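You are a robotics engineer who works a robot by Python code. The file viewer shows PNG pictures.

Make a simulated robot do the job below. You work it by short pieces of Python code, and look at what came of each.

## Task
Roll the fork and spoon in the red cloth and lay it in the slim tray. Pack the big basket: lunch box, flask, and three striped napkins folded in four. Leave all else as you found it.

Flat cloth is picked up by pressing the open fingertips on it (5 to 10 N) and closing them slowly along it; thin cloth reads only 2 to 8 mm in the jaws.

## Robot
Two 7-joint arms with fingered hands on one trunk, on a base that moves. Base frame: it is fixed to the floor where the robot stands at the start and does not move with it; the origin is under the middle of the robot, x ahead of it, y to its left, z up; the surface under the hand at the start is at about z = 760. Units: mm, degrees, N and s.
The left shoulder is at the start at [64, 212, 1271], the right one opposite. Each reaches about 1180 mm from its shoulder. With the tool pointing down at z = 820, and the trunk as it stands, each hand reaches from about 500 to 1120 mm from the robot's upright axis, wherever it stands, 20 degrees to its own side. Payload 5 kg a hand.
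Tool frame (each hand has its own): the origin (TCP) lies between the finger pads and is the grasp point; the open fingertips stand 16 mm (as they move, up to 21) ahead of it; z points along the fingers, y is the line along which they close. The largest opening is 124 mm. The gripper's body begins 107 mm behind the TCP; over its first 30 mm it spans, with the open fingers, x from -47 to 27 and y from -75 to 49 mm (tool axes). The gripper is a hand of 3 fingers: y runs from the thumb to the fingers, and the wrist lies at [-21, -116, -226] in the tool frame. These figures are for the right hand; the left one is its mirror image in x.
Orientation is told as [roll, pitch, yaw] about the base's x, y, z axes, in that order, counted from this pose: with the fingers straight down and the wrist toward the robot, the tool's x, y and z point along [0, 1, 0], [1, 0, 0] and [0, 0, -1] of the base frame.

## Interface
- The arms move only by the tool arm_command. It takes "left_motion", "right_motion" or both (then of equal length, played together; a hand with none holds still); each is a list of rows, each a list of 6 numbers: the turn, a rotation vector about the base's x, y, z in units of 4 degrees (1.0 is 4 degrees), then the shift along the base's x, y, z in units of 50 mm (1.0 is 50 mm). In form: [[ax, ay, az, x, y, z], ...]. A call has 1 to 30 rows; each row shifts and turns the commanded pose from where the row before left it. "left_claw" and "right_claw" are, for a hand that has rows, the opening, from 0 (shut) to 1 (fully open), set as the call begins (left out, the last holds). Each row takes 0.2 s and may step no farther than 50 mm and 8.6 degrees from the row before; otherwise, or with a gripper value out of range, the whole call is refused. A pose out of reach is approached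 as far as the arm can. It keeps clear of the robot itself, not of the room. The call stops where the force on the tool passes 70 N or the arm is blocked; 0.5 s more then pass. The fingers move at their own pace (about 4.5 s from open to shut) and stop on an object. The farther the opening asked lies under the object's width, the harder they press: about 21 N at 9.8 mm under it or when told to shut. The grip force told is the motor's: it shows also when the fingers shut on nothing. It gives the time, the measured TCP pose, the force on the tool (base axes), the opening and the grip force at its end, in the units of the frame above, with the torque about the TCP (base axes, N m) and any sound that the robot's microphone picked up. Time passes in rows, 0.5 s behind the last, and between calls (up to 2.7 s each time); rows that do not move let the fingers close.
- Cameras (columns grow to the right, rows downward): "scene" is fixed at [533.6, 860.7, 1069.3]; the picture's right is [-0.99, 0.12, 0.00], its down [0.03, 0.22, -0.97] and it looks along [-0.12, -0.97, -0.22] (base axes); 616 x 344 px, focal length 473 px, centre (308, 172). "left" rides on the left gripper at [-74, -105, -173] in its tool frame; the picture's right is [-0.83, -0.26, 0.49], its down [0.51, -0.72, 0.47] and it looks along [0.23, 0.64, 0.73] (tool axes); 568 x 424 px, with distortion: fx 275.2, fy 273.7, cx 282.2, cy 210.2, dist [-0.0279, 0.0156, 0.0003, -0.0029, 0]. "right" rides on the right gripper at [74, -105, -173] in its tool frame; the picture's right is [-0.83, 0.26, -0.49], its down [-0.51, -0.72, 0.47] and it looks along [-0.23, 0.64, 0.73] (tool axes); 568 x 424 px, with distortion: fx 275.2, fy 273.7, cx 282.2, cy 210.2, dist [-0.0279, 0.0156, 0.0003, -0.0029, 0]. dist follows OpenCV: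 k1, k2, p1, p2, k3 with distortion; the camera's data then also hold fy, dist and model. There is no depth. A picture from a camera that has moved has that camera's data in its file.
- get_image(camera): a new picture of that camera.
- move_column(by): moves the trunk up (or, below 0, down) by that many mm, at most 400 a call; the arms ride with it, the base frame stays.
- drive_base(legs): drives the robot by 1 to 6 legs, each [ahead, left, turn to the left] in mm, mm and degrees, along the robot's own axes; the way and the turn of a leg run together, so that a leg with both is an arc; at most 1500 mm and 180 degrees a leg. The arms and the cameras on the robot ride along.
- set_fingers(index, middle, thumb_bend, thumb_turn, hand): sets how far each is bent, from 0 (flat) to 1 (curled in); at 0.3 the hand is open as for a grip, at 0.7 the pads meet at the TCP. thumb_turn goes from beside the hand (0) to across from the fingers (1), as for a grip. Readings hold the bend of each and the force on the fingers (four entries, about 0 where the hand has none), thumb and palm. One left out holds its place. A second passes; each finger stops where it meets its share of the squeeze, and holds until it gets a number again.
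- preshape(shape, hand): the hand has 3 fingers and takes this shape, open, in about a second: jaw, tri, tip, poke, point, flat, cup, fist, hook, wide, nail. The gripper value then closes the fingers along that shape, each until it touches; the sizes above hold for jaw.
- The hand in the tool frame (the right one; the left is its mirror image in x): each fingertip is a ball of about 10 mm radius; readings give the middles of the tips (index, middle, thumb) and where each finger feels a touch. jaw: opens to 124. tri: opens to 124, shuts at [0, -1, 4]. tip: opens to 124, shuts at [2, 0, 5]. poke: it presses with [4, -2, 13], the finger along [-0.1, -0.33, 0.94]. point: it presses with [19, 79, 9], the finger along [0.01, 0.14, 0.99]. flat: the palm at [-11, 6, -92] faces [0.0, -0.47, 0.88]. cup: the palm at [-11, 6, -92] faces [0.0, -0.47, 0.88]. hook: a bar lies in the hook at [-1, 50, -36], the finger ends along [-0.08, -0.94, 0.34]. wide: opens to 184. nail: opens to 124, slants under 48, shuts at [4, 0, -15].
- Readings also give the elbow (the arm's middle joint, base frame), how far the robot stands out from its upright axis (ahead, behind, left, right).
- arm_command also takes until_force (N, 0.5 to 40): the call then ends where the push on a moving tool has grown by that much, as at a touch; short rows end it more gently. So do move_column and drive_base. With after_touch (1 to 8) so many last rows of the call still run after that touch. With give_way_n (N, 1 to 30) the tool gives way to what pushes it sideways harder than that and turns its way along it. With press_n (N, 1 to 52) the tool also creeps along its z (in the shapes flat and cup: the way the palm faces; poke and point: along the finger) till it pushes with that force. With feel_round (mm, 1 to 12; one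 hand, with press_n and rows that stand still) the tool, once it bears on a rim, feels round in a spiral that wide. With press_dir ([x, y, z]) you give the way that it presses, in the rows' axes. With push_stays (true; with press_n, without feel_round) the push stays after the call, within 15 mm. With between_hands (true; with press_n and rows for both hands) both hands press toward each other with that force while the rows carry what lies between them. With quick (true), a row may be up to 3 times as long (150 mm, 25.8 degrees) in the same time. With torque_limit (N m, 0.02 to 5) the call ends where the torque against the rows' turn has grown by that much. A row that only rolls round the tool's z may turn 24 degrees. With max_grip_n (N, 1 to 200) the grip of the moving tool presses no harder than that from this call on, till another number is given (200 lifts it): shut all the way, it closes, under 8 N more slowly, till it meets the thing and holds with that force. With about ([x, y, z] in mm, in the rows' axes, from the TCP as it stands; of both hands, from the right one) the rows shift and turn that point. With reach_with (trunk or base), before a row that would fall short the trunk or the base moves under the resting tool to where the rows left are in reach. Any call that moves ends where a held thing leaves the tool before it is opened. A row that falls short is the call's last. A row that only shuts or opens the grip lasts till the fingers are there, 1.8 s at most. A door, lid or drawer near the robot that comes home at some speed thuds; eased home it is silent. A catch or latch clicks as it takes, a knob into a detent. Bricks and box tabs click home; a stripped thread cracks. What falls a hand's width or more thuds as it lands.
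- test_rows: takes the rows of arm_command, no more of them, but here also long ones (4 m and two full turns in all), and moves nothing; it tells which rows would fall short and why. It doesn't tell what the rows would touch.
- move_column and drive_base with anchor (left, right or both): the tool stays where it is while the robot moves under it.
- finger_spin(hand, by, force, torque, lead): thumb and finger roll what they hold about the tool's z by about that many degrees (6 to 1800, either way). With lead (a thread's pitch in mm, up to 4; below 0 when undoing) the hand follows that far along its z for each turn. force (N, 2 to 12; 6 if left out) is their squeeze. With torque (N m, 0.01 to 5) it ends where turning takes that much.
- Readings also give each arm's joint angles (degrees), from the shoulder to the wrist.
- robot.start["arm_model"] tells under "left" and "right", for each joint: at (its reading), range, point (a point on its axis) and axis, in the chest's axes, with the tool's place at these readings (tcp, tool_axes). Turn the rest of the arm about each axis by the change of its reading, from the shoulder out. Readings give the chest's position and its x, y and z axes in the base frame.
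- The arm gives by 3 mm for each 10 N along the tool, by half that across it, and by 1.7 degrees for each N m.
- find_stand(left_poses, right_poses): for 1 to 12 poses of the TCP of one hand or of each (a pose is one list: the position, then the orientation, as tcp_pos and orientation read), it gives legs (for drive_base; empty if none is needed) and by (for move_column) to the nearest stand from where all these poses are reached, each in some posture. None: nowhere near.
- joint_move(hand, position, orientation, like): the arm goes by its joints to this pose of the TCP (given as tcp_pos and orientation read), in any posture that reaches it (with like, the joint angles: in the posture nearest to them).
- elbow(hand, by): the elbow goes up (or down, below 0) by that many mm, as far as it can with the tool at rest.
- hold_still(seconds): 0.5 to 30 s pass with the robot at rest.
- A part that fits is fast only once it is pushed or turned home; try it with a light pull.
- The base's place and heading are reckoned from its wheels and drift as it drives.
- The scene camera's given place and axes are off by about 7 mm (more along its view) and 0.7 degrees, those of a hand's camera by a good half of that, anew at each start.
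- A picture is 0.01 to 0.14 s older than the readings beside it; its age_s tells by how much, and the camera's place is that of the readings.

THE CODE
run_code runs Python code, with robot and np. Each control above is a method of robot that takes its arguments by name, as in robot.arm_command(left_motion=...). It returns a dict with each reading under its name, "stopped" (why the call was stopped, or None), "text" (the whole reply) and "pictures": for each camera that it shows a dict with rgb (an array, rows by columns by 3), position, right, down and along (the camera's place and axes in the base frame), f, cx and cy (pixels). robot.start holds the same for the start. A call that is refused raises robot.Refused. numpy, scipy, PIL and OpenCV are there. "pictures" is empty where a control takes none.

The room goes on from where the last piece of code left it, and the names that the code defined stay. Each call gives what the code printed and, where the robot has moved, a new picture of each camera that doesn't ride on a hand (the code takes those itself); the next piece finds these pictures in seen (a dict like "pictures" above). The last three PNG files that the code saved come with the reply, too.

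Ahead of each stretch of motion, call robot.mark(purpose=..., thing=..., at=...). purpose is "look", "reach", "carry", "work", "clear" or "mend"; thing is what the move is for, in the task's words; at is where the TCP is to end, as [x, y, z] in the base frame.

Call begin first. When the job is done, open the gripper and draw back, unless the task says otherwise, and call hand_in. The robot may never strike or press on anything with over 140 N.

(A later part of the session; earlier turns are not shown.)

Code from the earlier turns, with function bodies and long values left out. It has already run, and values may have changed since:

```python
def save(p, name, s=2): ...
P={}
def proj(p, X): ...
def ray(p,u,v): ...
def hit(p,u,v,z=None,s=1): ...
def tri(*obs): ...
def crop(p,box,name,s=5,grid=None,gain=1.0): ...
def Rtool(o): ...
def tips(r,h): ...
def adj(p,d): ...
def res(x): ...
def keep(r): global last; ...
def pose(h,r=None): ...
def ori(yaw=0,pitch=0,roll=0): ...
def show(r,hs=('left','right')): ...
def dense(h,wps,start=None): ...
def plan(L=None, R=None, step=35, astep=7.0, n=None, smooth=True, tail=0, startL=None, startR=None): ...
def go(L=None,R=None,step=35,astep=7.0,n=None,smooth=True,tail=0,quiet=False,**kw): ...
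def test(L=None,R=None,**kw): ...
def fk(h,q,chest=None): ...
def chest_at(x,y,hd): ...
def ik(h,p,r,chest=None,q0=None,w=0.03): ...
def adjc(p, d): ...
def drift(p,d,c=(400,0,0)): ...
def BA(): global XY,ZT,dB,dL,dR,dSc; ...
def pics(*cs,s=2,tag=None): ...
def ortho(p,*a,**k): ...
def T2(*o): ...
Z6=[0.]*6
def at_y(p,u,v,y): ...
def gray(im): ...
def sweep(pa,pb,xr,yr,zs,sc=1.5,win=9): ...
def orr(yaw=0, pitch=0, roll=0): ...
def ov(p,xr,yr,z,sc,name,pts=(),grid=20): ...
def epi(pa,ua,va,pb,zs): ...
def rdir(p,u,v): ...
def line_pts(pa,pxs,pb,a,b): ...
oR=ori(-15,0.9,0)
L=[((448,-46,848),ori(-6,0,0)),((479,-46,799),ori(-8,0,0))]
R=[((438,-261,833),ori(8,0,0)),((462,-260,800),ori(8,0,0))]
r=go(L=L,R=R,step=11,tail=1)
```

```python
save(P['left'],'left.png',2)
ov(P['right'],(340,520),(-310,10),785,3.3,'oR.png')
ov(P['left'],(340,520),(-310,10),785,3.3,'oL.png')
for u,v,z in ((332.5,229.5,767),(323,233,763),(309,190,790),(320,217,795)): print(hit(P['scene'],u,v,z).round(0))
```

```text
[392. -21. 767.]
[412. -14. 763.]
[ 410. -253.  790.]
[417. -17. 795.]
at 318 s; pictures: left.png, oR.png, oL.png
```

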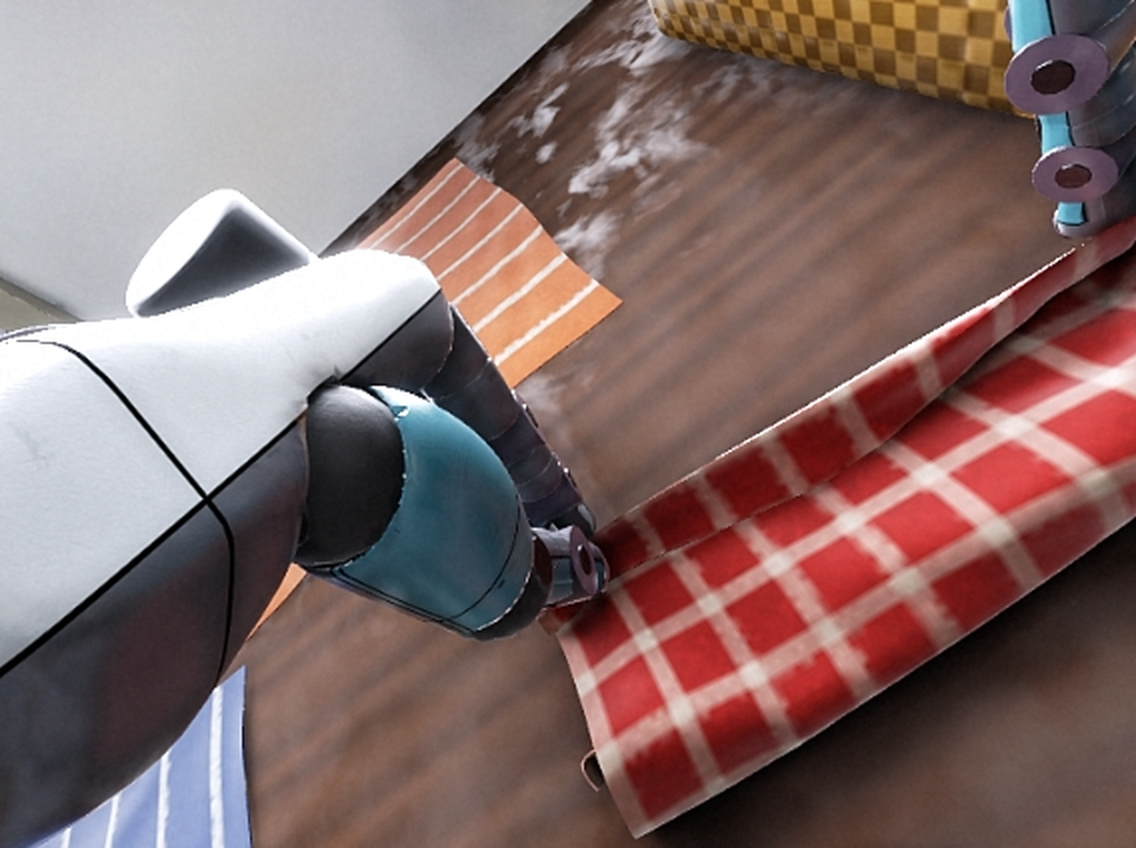

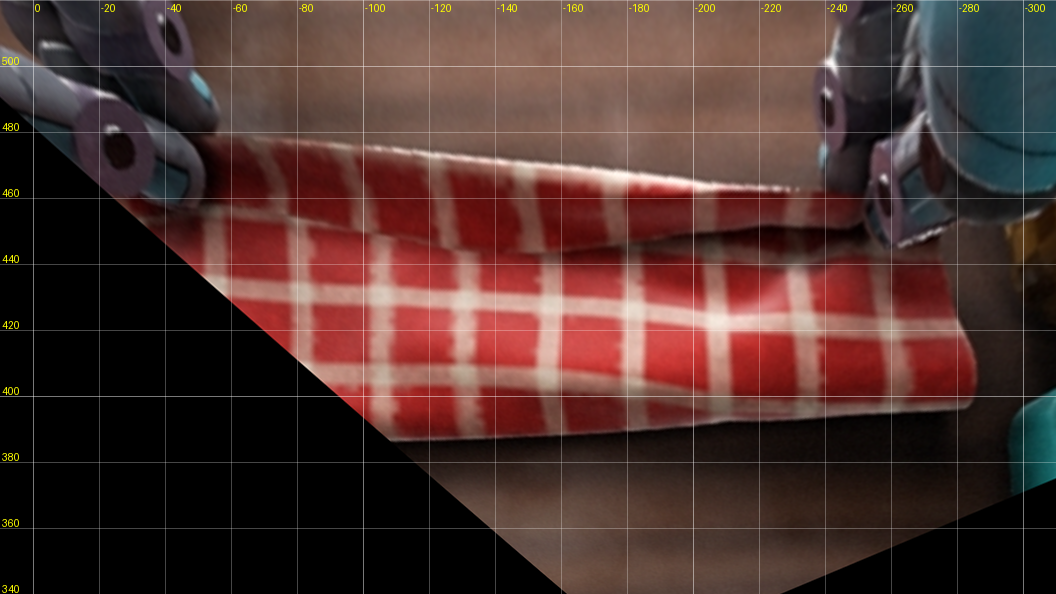

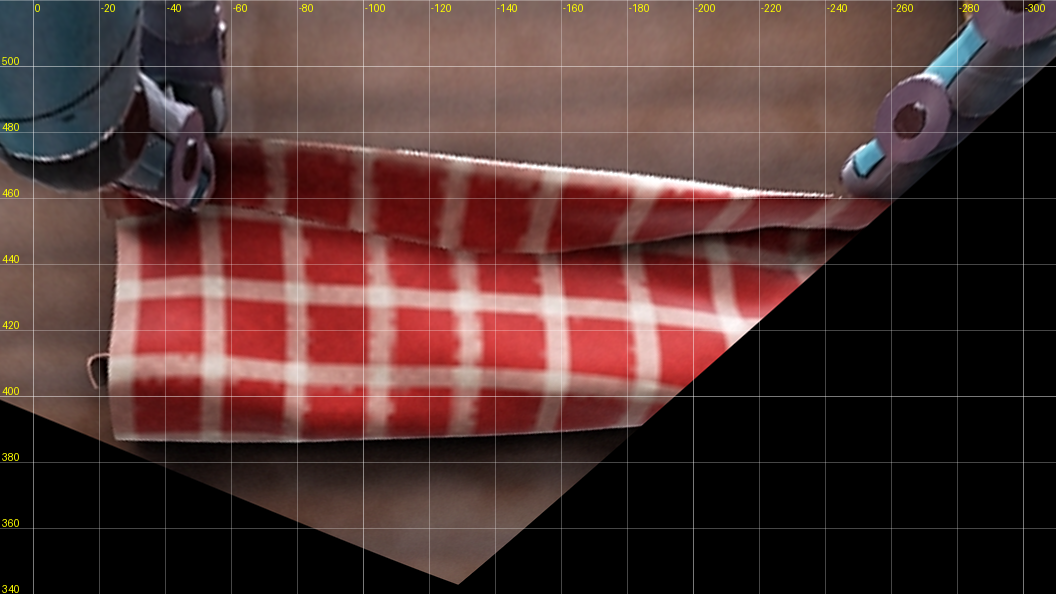

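```python
robot.mark(purpose='clear',thing='red cloth',at=[440,-245,835])
r=go(L=[(480,-48,792)],R=[(464,-259,794)],step=8,quiet=True)
r=keep(robot.arm_command(left_motion=[Z6,Z6,[0,0,0,0,0,0.08]],right_motion=[Z6,Z6,[0,0,0,0,0,0.08]],left_claw=0.18,right_claw=0.18))
r=go(L=[(478,-49,822),((445,-62,836),ori(-8,0,0))],R=[(463,-258,820),((436,-245,833),ori(8,0,0))],step=16,tail=1)
pics('left','right','scene',s=2)
crop(P['scene'],(265,175,350,245),'c2.png',12,grid=10,gain=1.1)
```

```text
t 322.0 stopped: None base [-282.6, -84.6, 4.5]
  left [445.5, -61.6, 836.1] [-0.1, 0.4, -8.3] F [0.1, 0.0, 0.1] w 21.6 grip 0.1 ff [0.1, 0.0, 0.0, 0.1, 0.1, 0.1] 
     q [58.6, 15.9, -43.2, 102.9, 15.8, -85.2, 34.1] elb [35.0, 258.9, 900.1]
  right [436.9, -244.8, 833.4] [0.3, -0.2, 8.3] F [0.2, 0.3, -0.5] w 23.7 grip 0.1 ff [0.0, 0.0, 0.1, 0.0, 0.0, 0.0] 
     q [41.8, 24.8, -15.3, 112.5, 19.4, -85.0, 19.5] elb [-26.9, -471.1, 864.0]
at 322 s; pictures: scene, right.png, scene.png, c2.png
```

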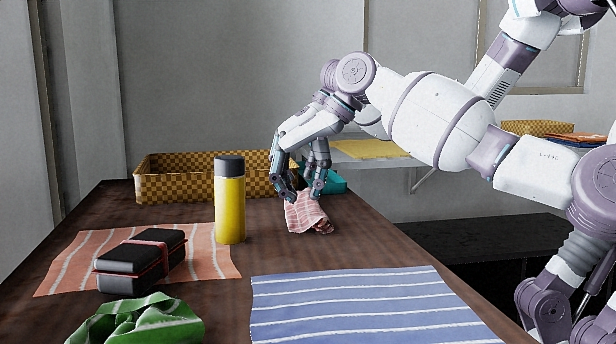

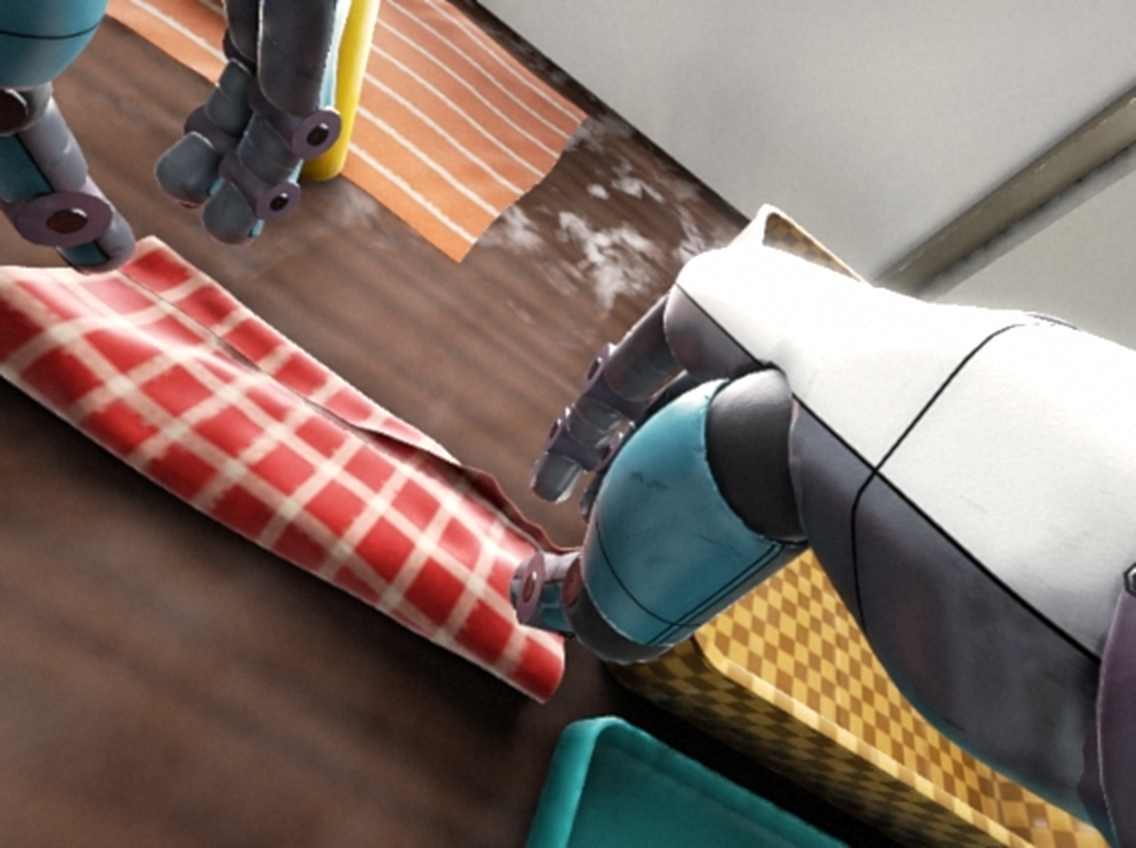

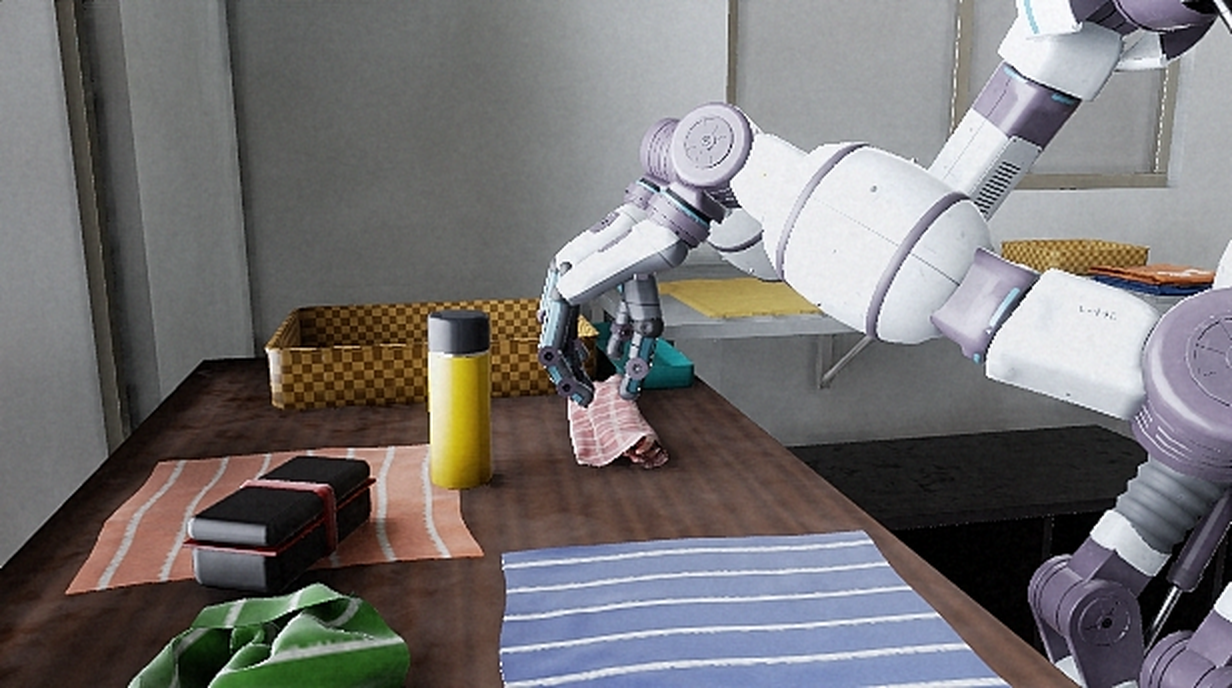

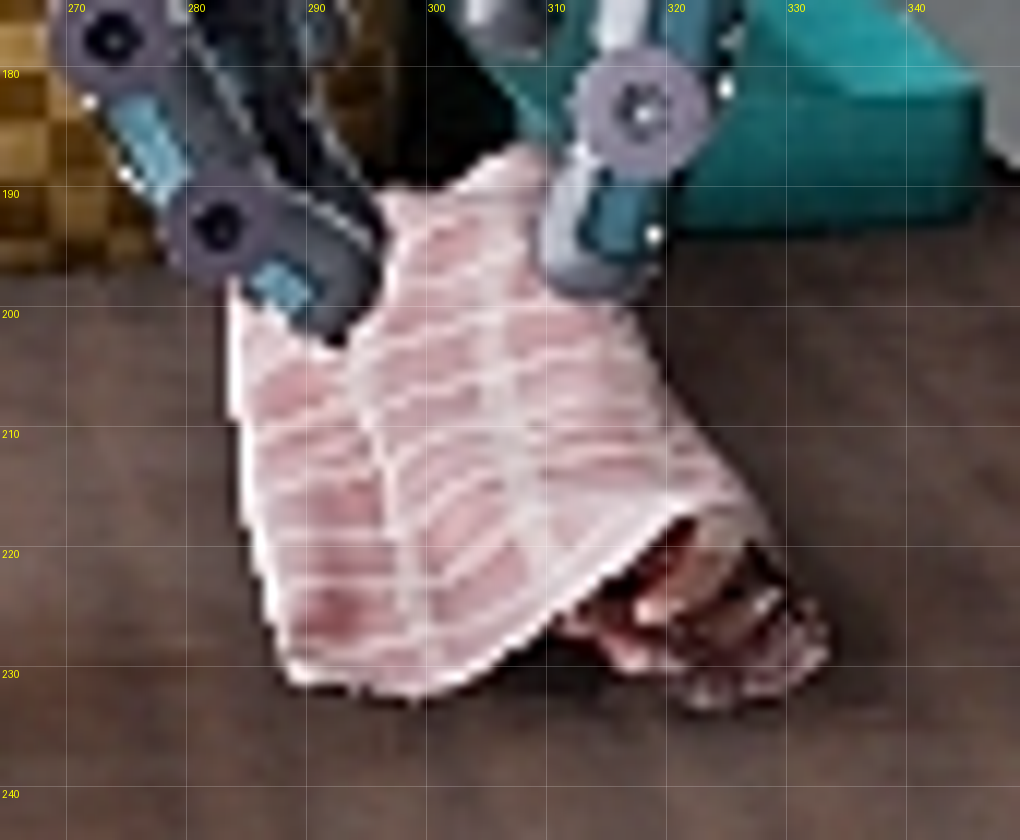

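```python
save(P['left'],'left.png',2)
ov(P['right'],(340,520),(-310,10),775,3.3,'oR.png')
ov(P['left'],(340,520),(-310,10),775,3.3,'oL.png')
```

```text
at 322 s; pictures: left.png, oR.png, oL.png
```

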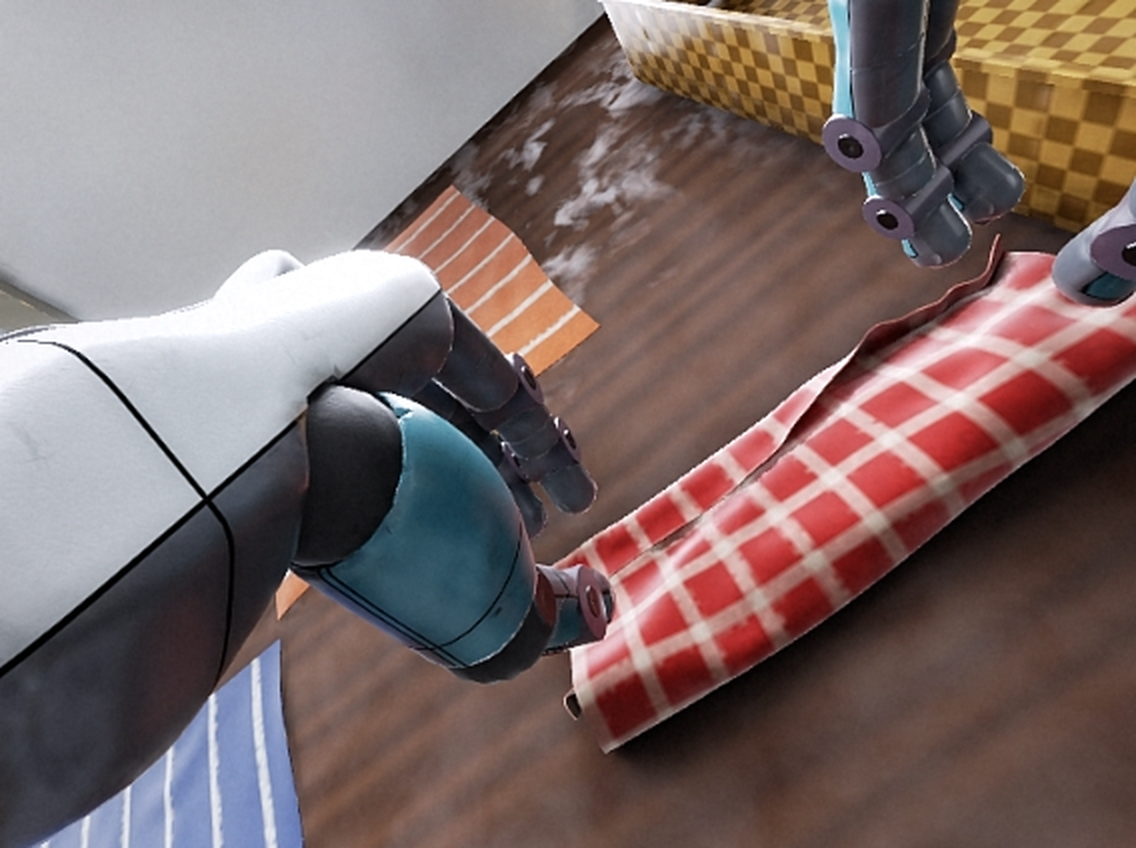

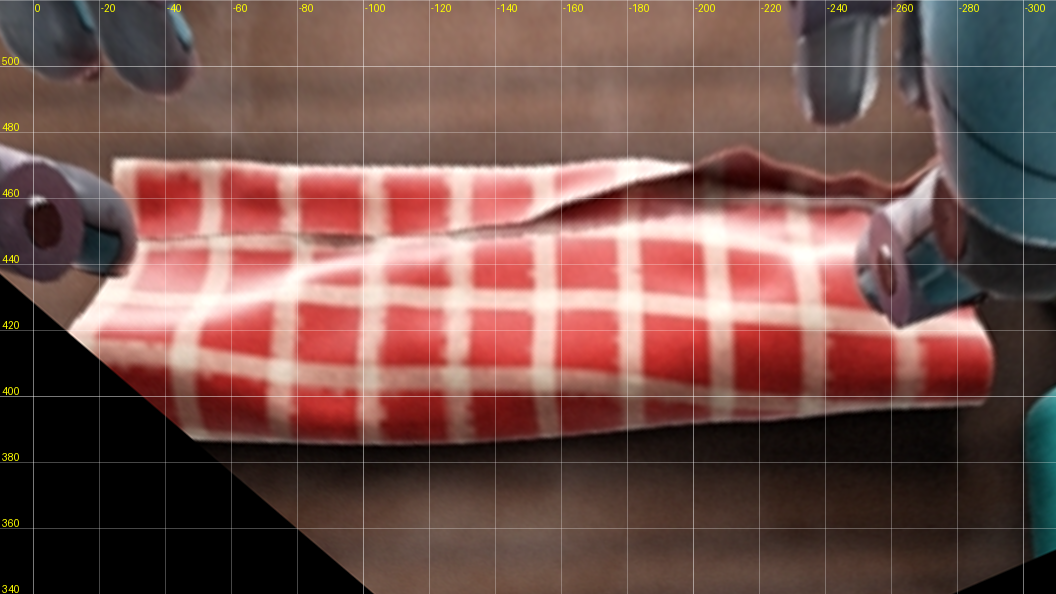

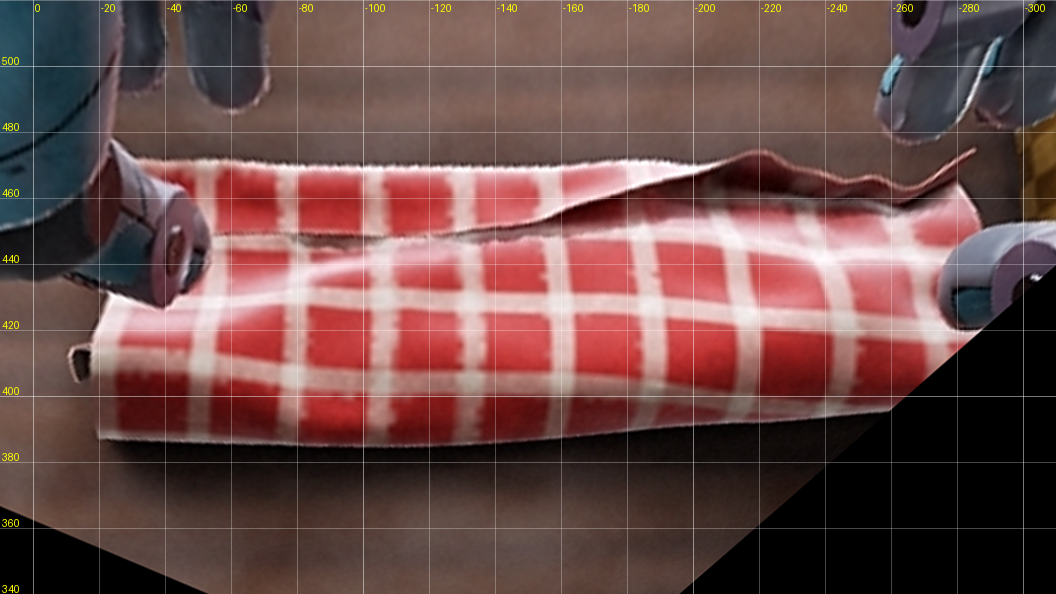

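```python
oR=ori(4,0,0)
robot.mark(purpose='work',thing='red cloth',at=[427,-253,779])
r=keep(robot.arm_command(**plan(R=[((404,-253,822),oR)],step=9,tail=3),right_claw=0.57)); show(r,['right']); print(tips(r,'right').round(1))
pics('left',s=0); crop(P['left'],(380,60,568,260),'c1.png',5,grid=20)
tp=tips(r,'right'); dz=822-tp[0][2]; print(dz)
r=go(R=[((404,-253,795+dz),oR),((414,-253,783+dz),oR),((428,-253,774+dz),oR)],step=[9,6,6],tail=1); print(tips(r,'right').round(1))
pics('left','right','scene',s=2)
```

```text
t 323.6 stopped: None base [-282.7, -84.6, 4.5]
  right [403.7, -254.0, 822.2] [0.0, 0.2, 3.8] F [0.2, 0.2, -0.7] w 69.2 grip 0.1 ff [0.0, 0.0, 0.1, 0.1, 0.1, 0.0] 
     q [37.5, 25.5, -15.0, 116.7, 15.8, -86.5, 24.4] elb [-57.0, -478.0, 855.9]
[[ 448.2 -242.   817.3]
 [ 449.3 -267.9  817.1]
 [ 357.6 -257.4  818.7]]
4.657748809959685
t 325.6 stopped: None base [-282.7, -84.6, 4.5]
  right [427.4, -252.2, 777.8] [-0.1, -0.1, 3.9] F [0.1, 0.0, -0.1] w 69.2 grip 0.1 ff [0.1, 0.0, 0.0, 0.1, 0.1, 0.0] 
     q [37.4, 24.3, -16.2, 110.4, 14.2, -80.2, 23.4] elb [-57.9, -469.2, 850.9]
[[ 471.9 -240.2  773.2]
 [ 473.1 -266.   773. ]
 [ 381.3 -255.6  774. ]]
at 326 s; pictures: scene, left.png, right.png, scene.png
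```

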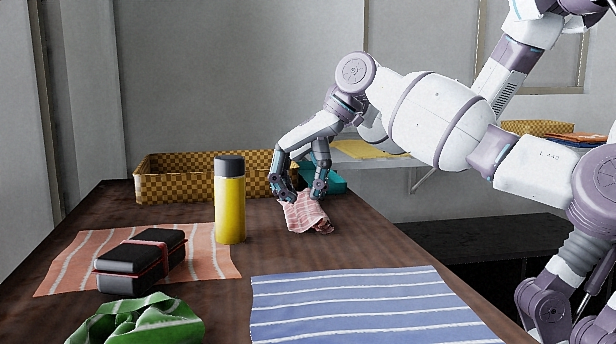

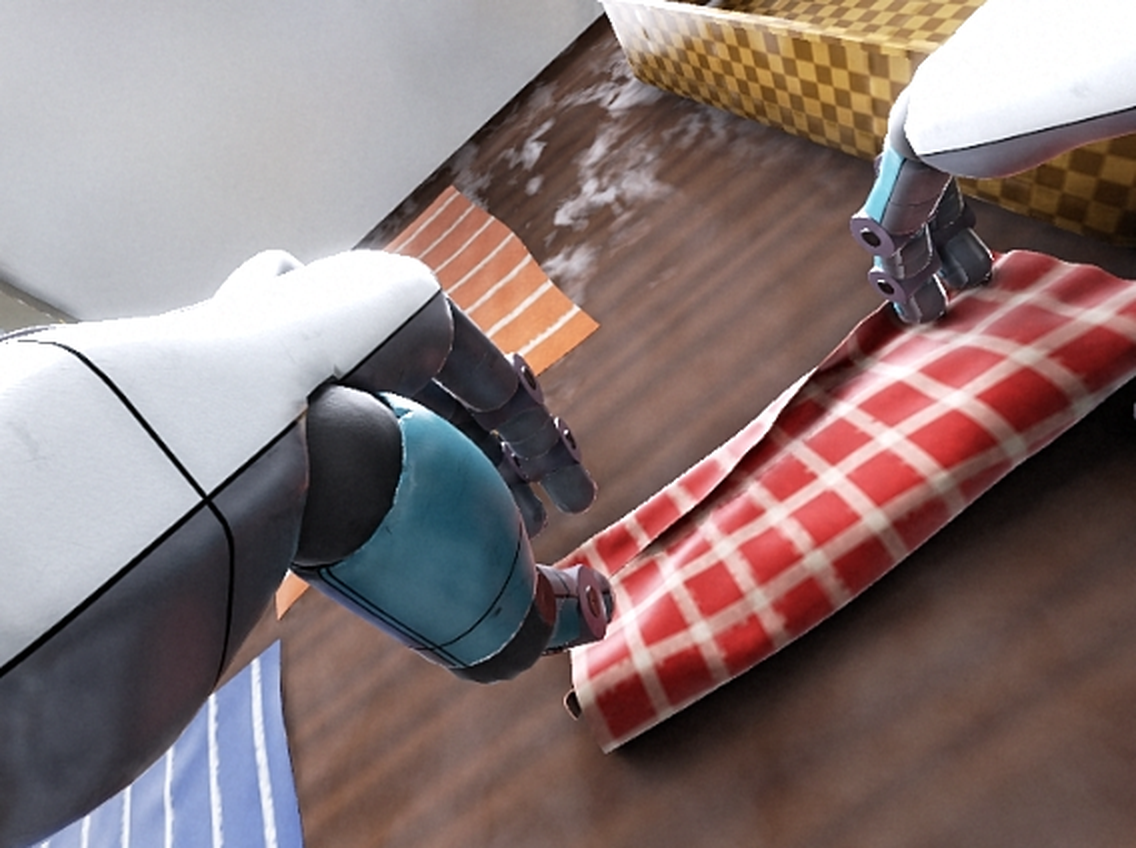

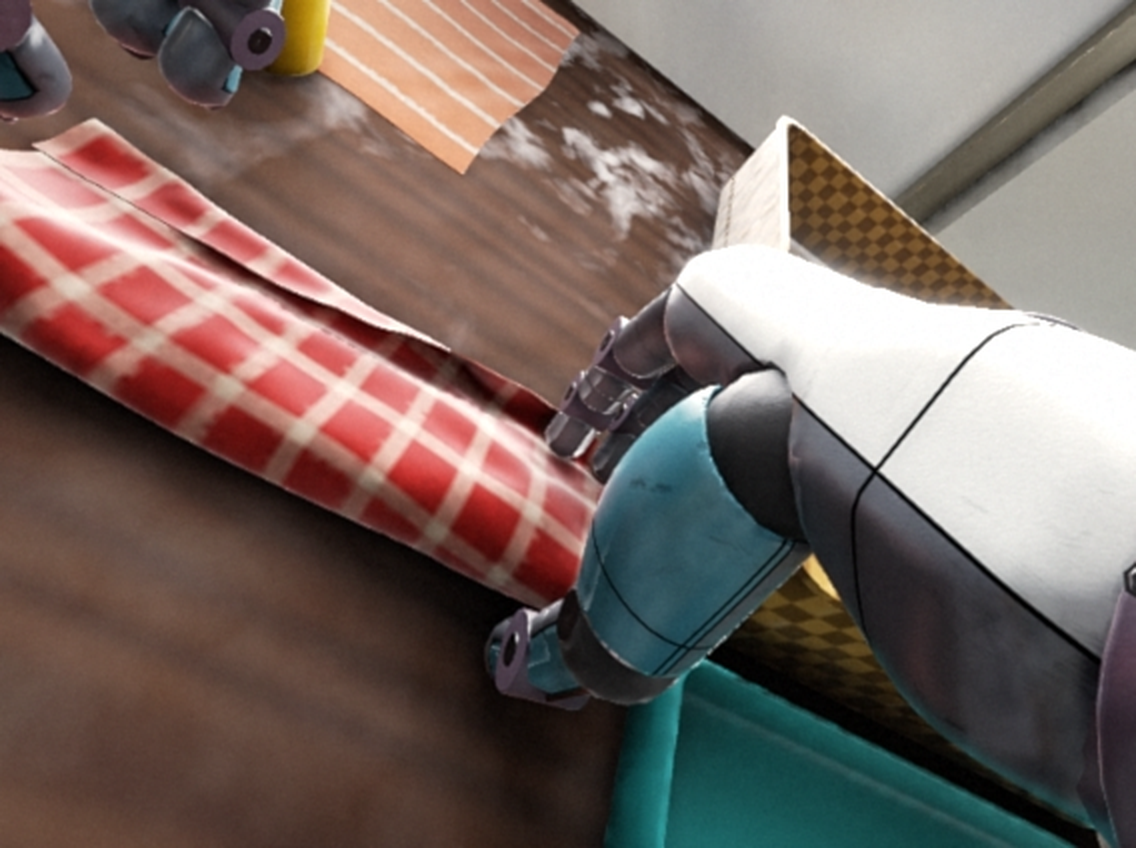

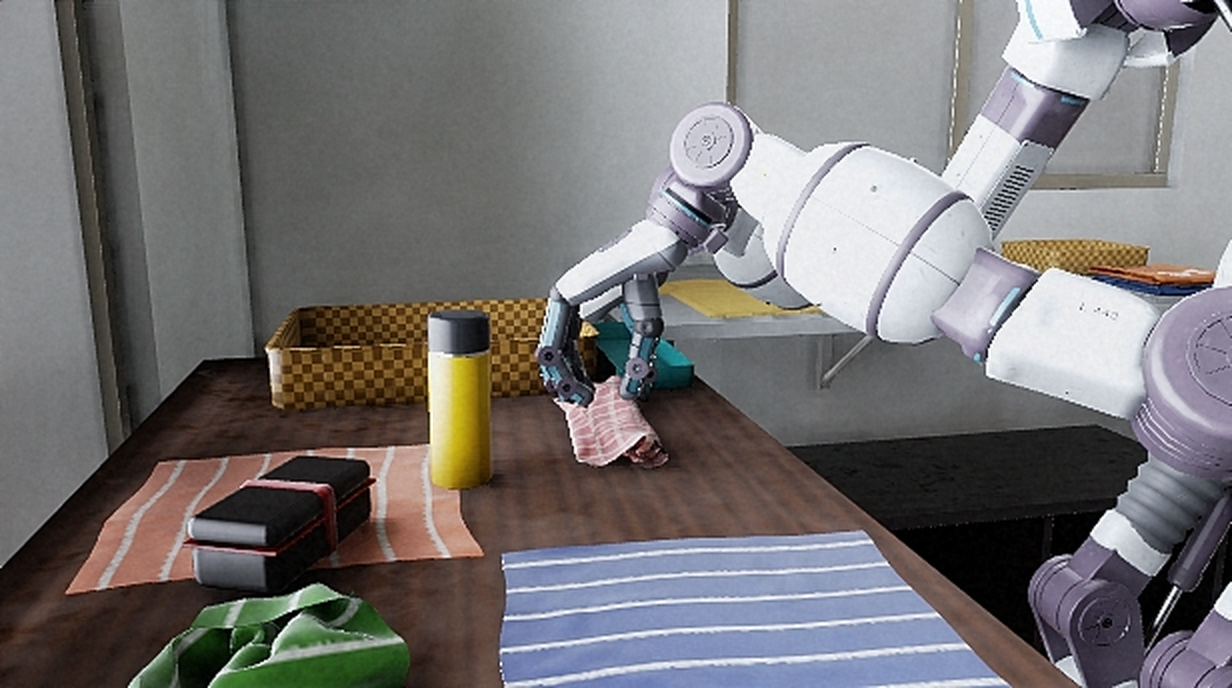

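```python
ov(P['right'],(340,520),(-310,10),775,3.3,'oR.png')
ov(P['left'],(340,520),(-310,10),775,3.3,'oL.png')
edgeL=[(640,555),(690,515),(730,475),(765,437),(790,395),(830,355),(880,310)]
def edge3(pa,pxs,pb,poly):
    # intersect rays of pa with polyline rays of pb (2x px)
    out=[]
    for u,v in pxs:
        best=None
        for (a,b) in zip(poly[:-1],poly[1:]):
            for t in np.linspace(0,1,25):
                q=(1-t)*np.array(a)+t*np.array(b)
                p,e=T2((pa,u,v),(pb,q[0],q[1]))
                if best is None or e[0]<best[1]: best=(p,e[0])
        out.append(np.r_[best[0],best[1]])
    return np.array(out)
print(edge3(P['left'],edgeL,P['right'],[(35,145),(120,205),(185,238),(300,295),(385,328),(450,350),(500,378),(552,405)]).round(1))
```

```text
[[ 4.550e+02 -7.040e+01  7.633e+02  1.000e-01]
 [ 4.518e+02 -1.022e+02  7.737e+02  2.000e-01]
 [ 4.560e+02 -1.277e+02  7.751e+02  0.000e+00]
 [ 4.580e+02 -1.498e+02  7.809e+02  2.000e-01]
 [ 4.711e+02 -1.720e+02  7.754e+02  0.000e+00]
 [ 4.764e+02 -1.981e+02  7.743e+02  0.000e+00]
 [ 4.755e+02 -2.249e+02  7.807e+02  6.000e-01]]
at 326 s; pictures: oR.png, oL.png
```

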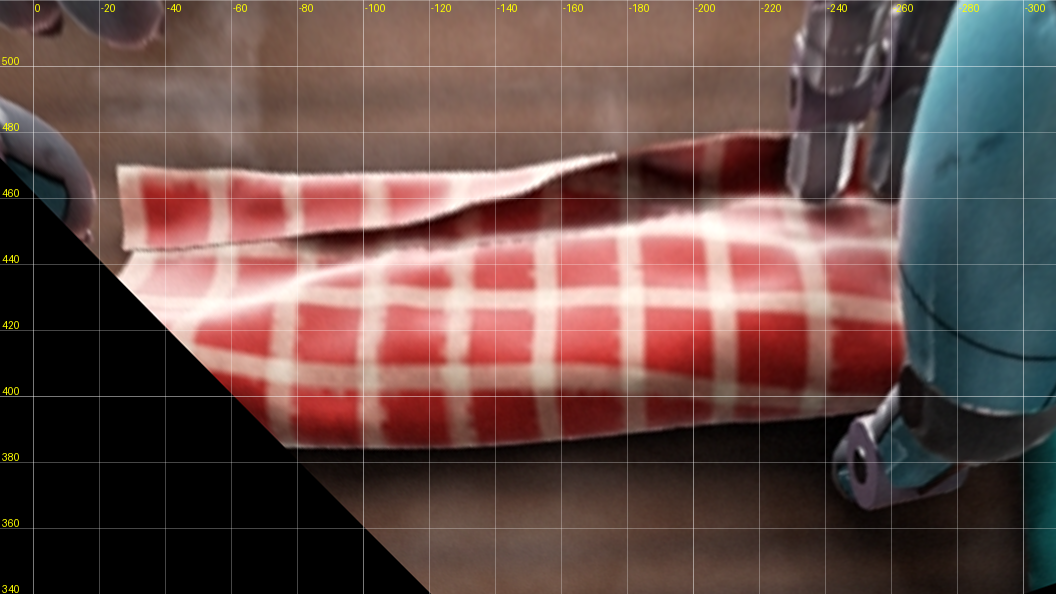

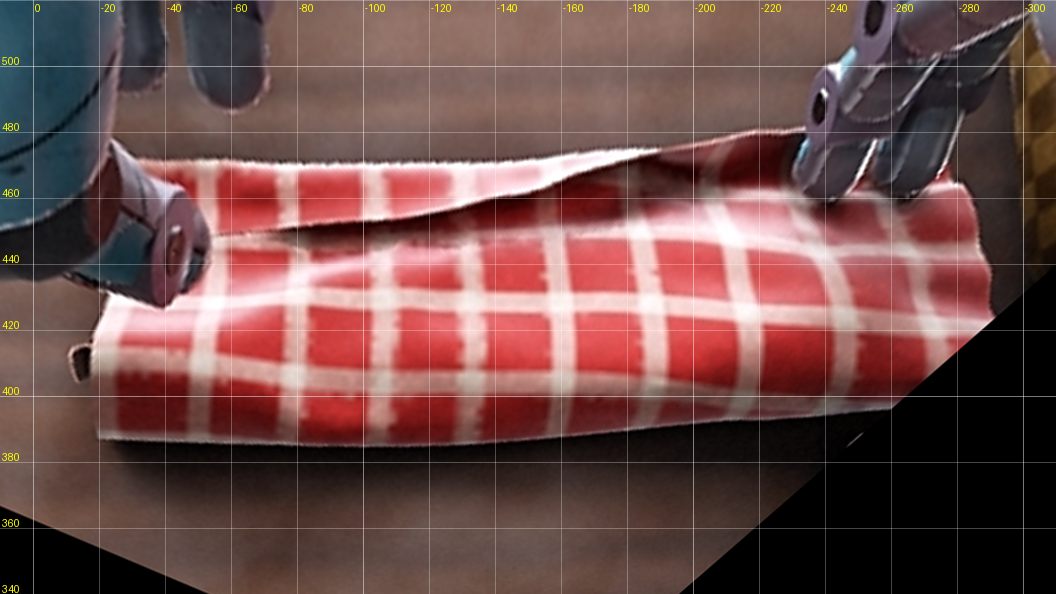

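```python
def Rt(o): return o.as_matrix()@np.array([[0,1,0],[1,0,0],[0,0,-1]]).T
mt=np.array([16,50,5.])
def fromtip(p,o,t=mt): return (np.array(p)-Rt(o)@t,o)
o1=ori(-35,0,-10)
W=[fromtip((446,-150,824),o1),fromtip((447,-150,797),o1),fromtip((456,-150,785),o1),fromtip((466,-148,778.5),o1),fromtip((470,-100,778),ori(-20,0,-5)),fromtip((473,-32,778),ori(-6,0,0))]
print([w[0].round(0) for w in W])
test(L=W)
robot.mark(purpose='work',thing='red cloth',at=list(W[-1][0].round(0)))
r=go(L=W[:1],step=16,astep=5,left_claw=0.63,tail=1); print(tips(r,'left').round(1))
pics('left','right','scene',s=2)
```

```text
[array([ 397., -134.,  832.]), array([ 398., -134.,  805.]), array([ 407., -134.,  793.]), array([ 417., -132.,  786.]), array([418., -97., 784.]), array([422., -43., 783.])]
9 rows: every row is in reach
left fingertips at the last pose, as now bent (base frame): [[440.0, -54.0, 778.0], [444.0, -30.0, 778.0], [400.0, -41.0, 779.0]]
t 327.6 stopped: None base [-282.7, -84.6, 4.5]
  left [396.2, -134.0, 832.0] [-9.6, 0.0, -34.9] F [0.0, 0.2, -0.1] w 77.5 grip 0.1 ff [0.0, 0.0, 0.0, 0.0, 0.0, 0.1] 
     q [58.2, 16.9, -44.1, 102.3, 38.3, -75.4, 14.8] elb [30.8, 267.1, 901.0]
[[ 429.7 -168.8  829.2]
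 [ 443.9 -148.1  825.2]
 [ 354.7 -106.3  828.1]]
at 328 s; pictures: scene, left.png, right.png, scene.png
```

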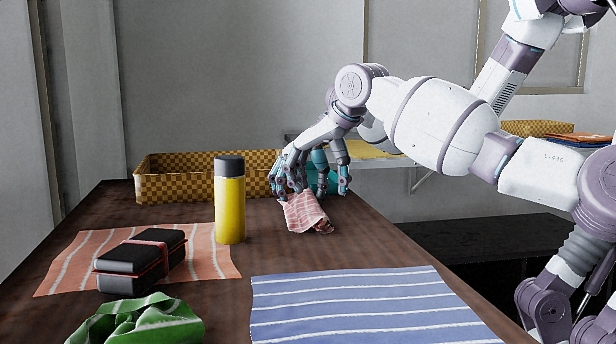

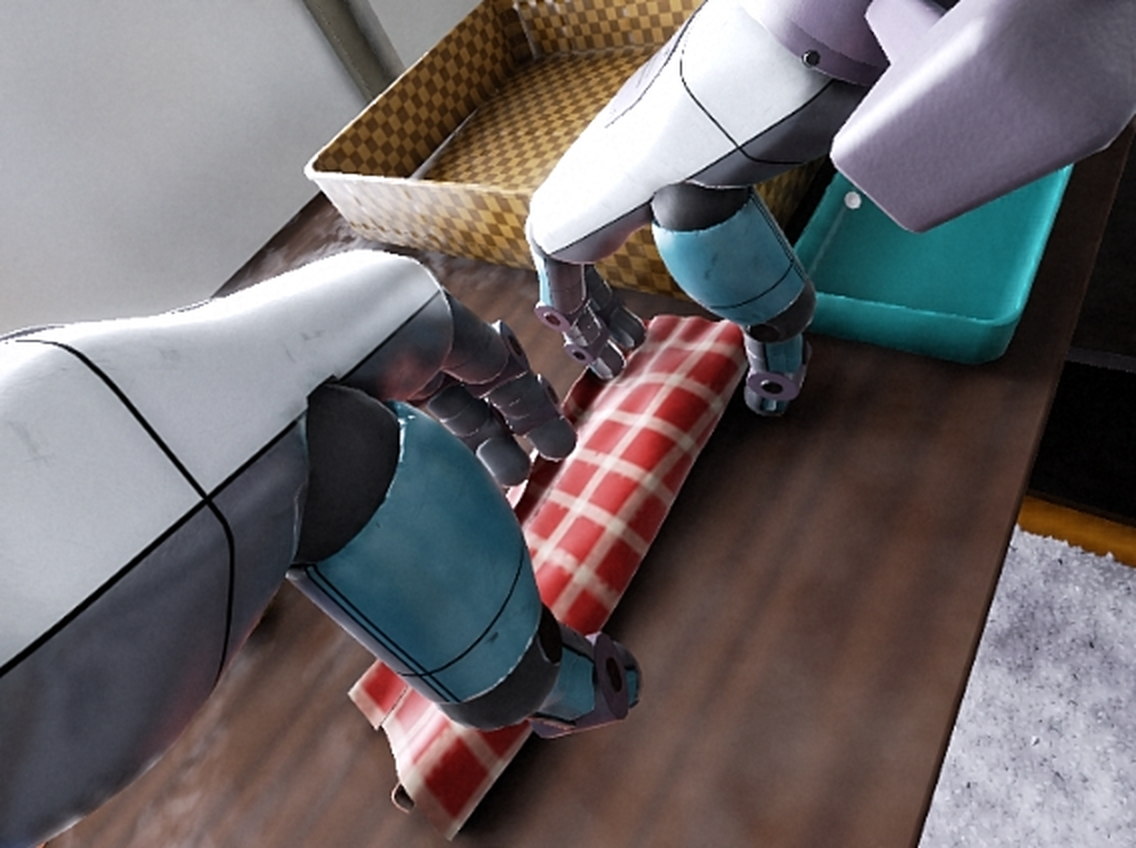

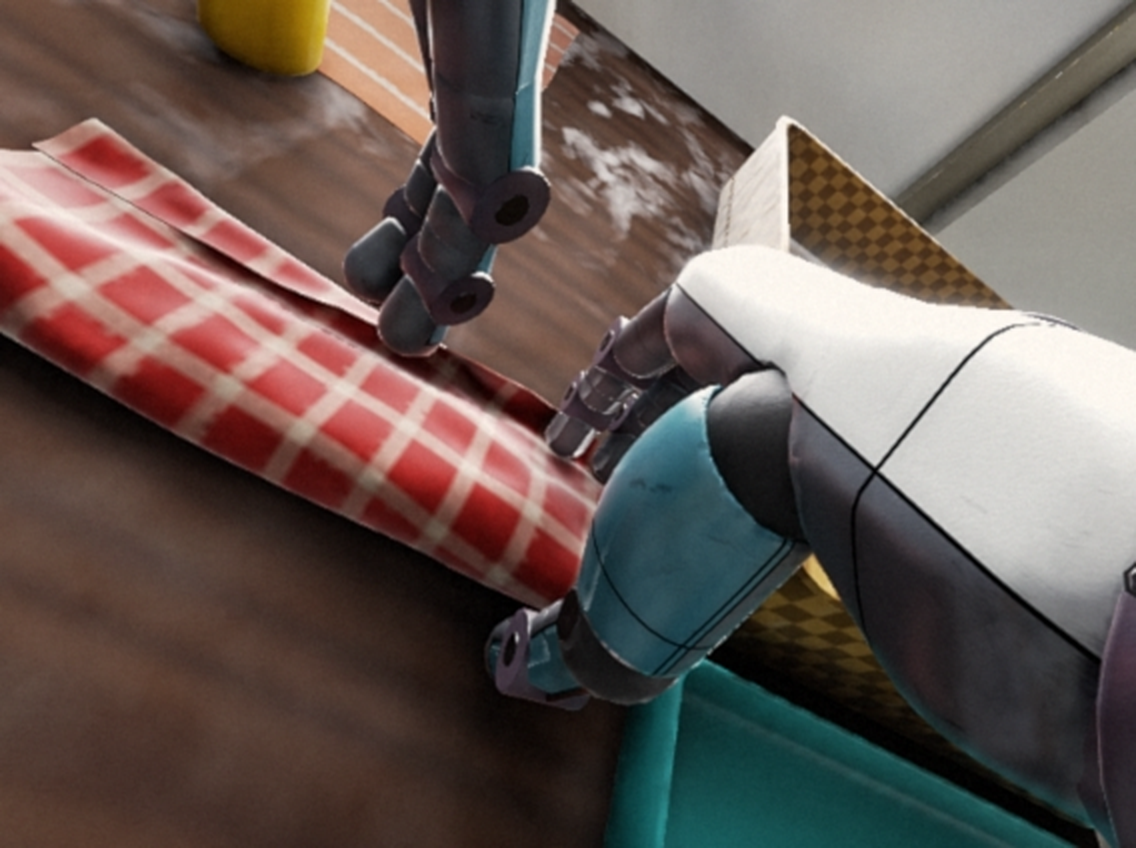

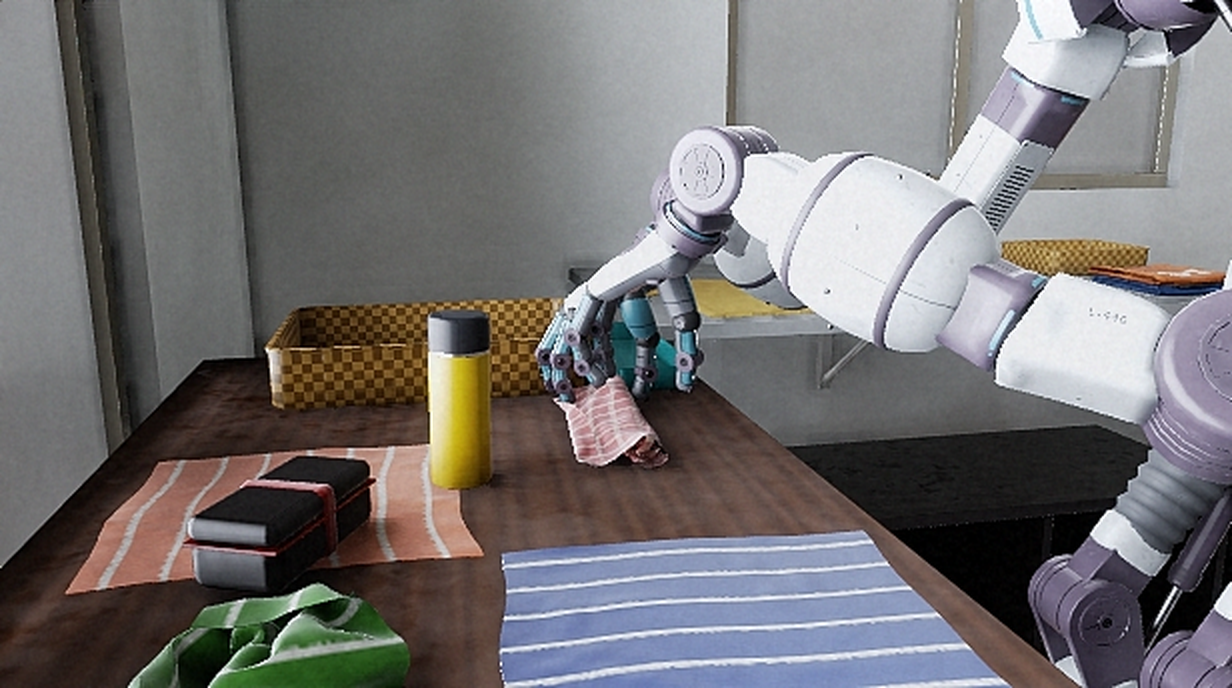

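```python
print(W)
pics('left','right','scene',s=2)
print(pose('left'),pose('right'))
```

```text
[(array([ 396.50259996, -133.51727343,  831.70240961]), Rotation.from_matrix(array([[ 8.19152044e-01,  5.64862521e-01,  9.96005029e-02],
                            [-5.73576436e-01,  8.06707284e-01,  1.42244260e-01],
                            [ 6.93889390e-18, -1.73648178e-01,  9.84807753e-01]]))), (array([ 397.50259996, -133.51727343,  804.70240961]), Rotation.from_matrix(array([[ 8.19152044e-01,  5.64862521e-01,  9.96005029e-02],
                            [-5.73576436e-01,  8.06707284e-01,  1.42244260e-01],
                            [ 6.93889390e-18, -1.73648178e-01,  9.84807753e-01]]))), (array([ 406.50259996, -133.51727343,  792.70240961]), Rotation.from_matrix(array([[ 8.19152044e-01,  5.64862521e-01,  9.96005029e-02],
                            [-5.73576436e-01,  8.06707284e-01,  1.42244260e-01],
                            [ 6.93889390e-18, -1.73648178e-01,  9.84807753e-01]]))), (array([ 416.50259996, -131.51727343,  786.20240961]), Rotation.from_matrix(array([[ 8.19152044e-01,  5.64862521e-01,  9.96005029e-02],
                            [-5.73576436e-01,  8.06707284e-01,  1.42244260e-01],
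                            [ 6.93889390e-18, -1.73648178e-01,  9.84807753e-01]]))), (array([417.7129156 , -97.4673637 , 784.37546537]), Rotation.from_matrix(array([[ 9.39692621e-01,  3.40718653e-01,  2.98090196e-02],
                            [-3.42020143e-01,  9.36116807e-01,  8.18996083e-02],
                            [-1.73472348e-18, -8.71557427e-02,  9.96194698e-01]]))), (array([421.60144982, -42.68592716, 783.        ]), Rotation.from_matrix(array([[ 0.9945219 ,  0.10452846,  0.        ],
                            [-0.10452846,  0.9945219 , -0.        ],
                            [-0.        ,  0.        ,  1.        ]])))]
(array([ 396.2, -134. ,  832. ]), Rotation.from_matrix(array([[ 0.82015188,  0.56413356,  0.09541605],
                            [-0.57214587,  0.8086665 ,  0.1367757 ],
                            [ 0.        , -0.16676875,  0.98599604]]))) (array([ 427.4, -252.4,  778. ]), Rotation.from_matrix(array([[ 0.99779539, -0.06626772, -0.00359864],
                            [ 0.0662735 ,  0.99780035,  0.00151015],
                            [ 0.00349065, -0.00174532,  0.99999238]])))
at 328 s; pictures: left.png, right.png, scene.png
```

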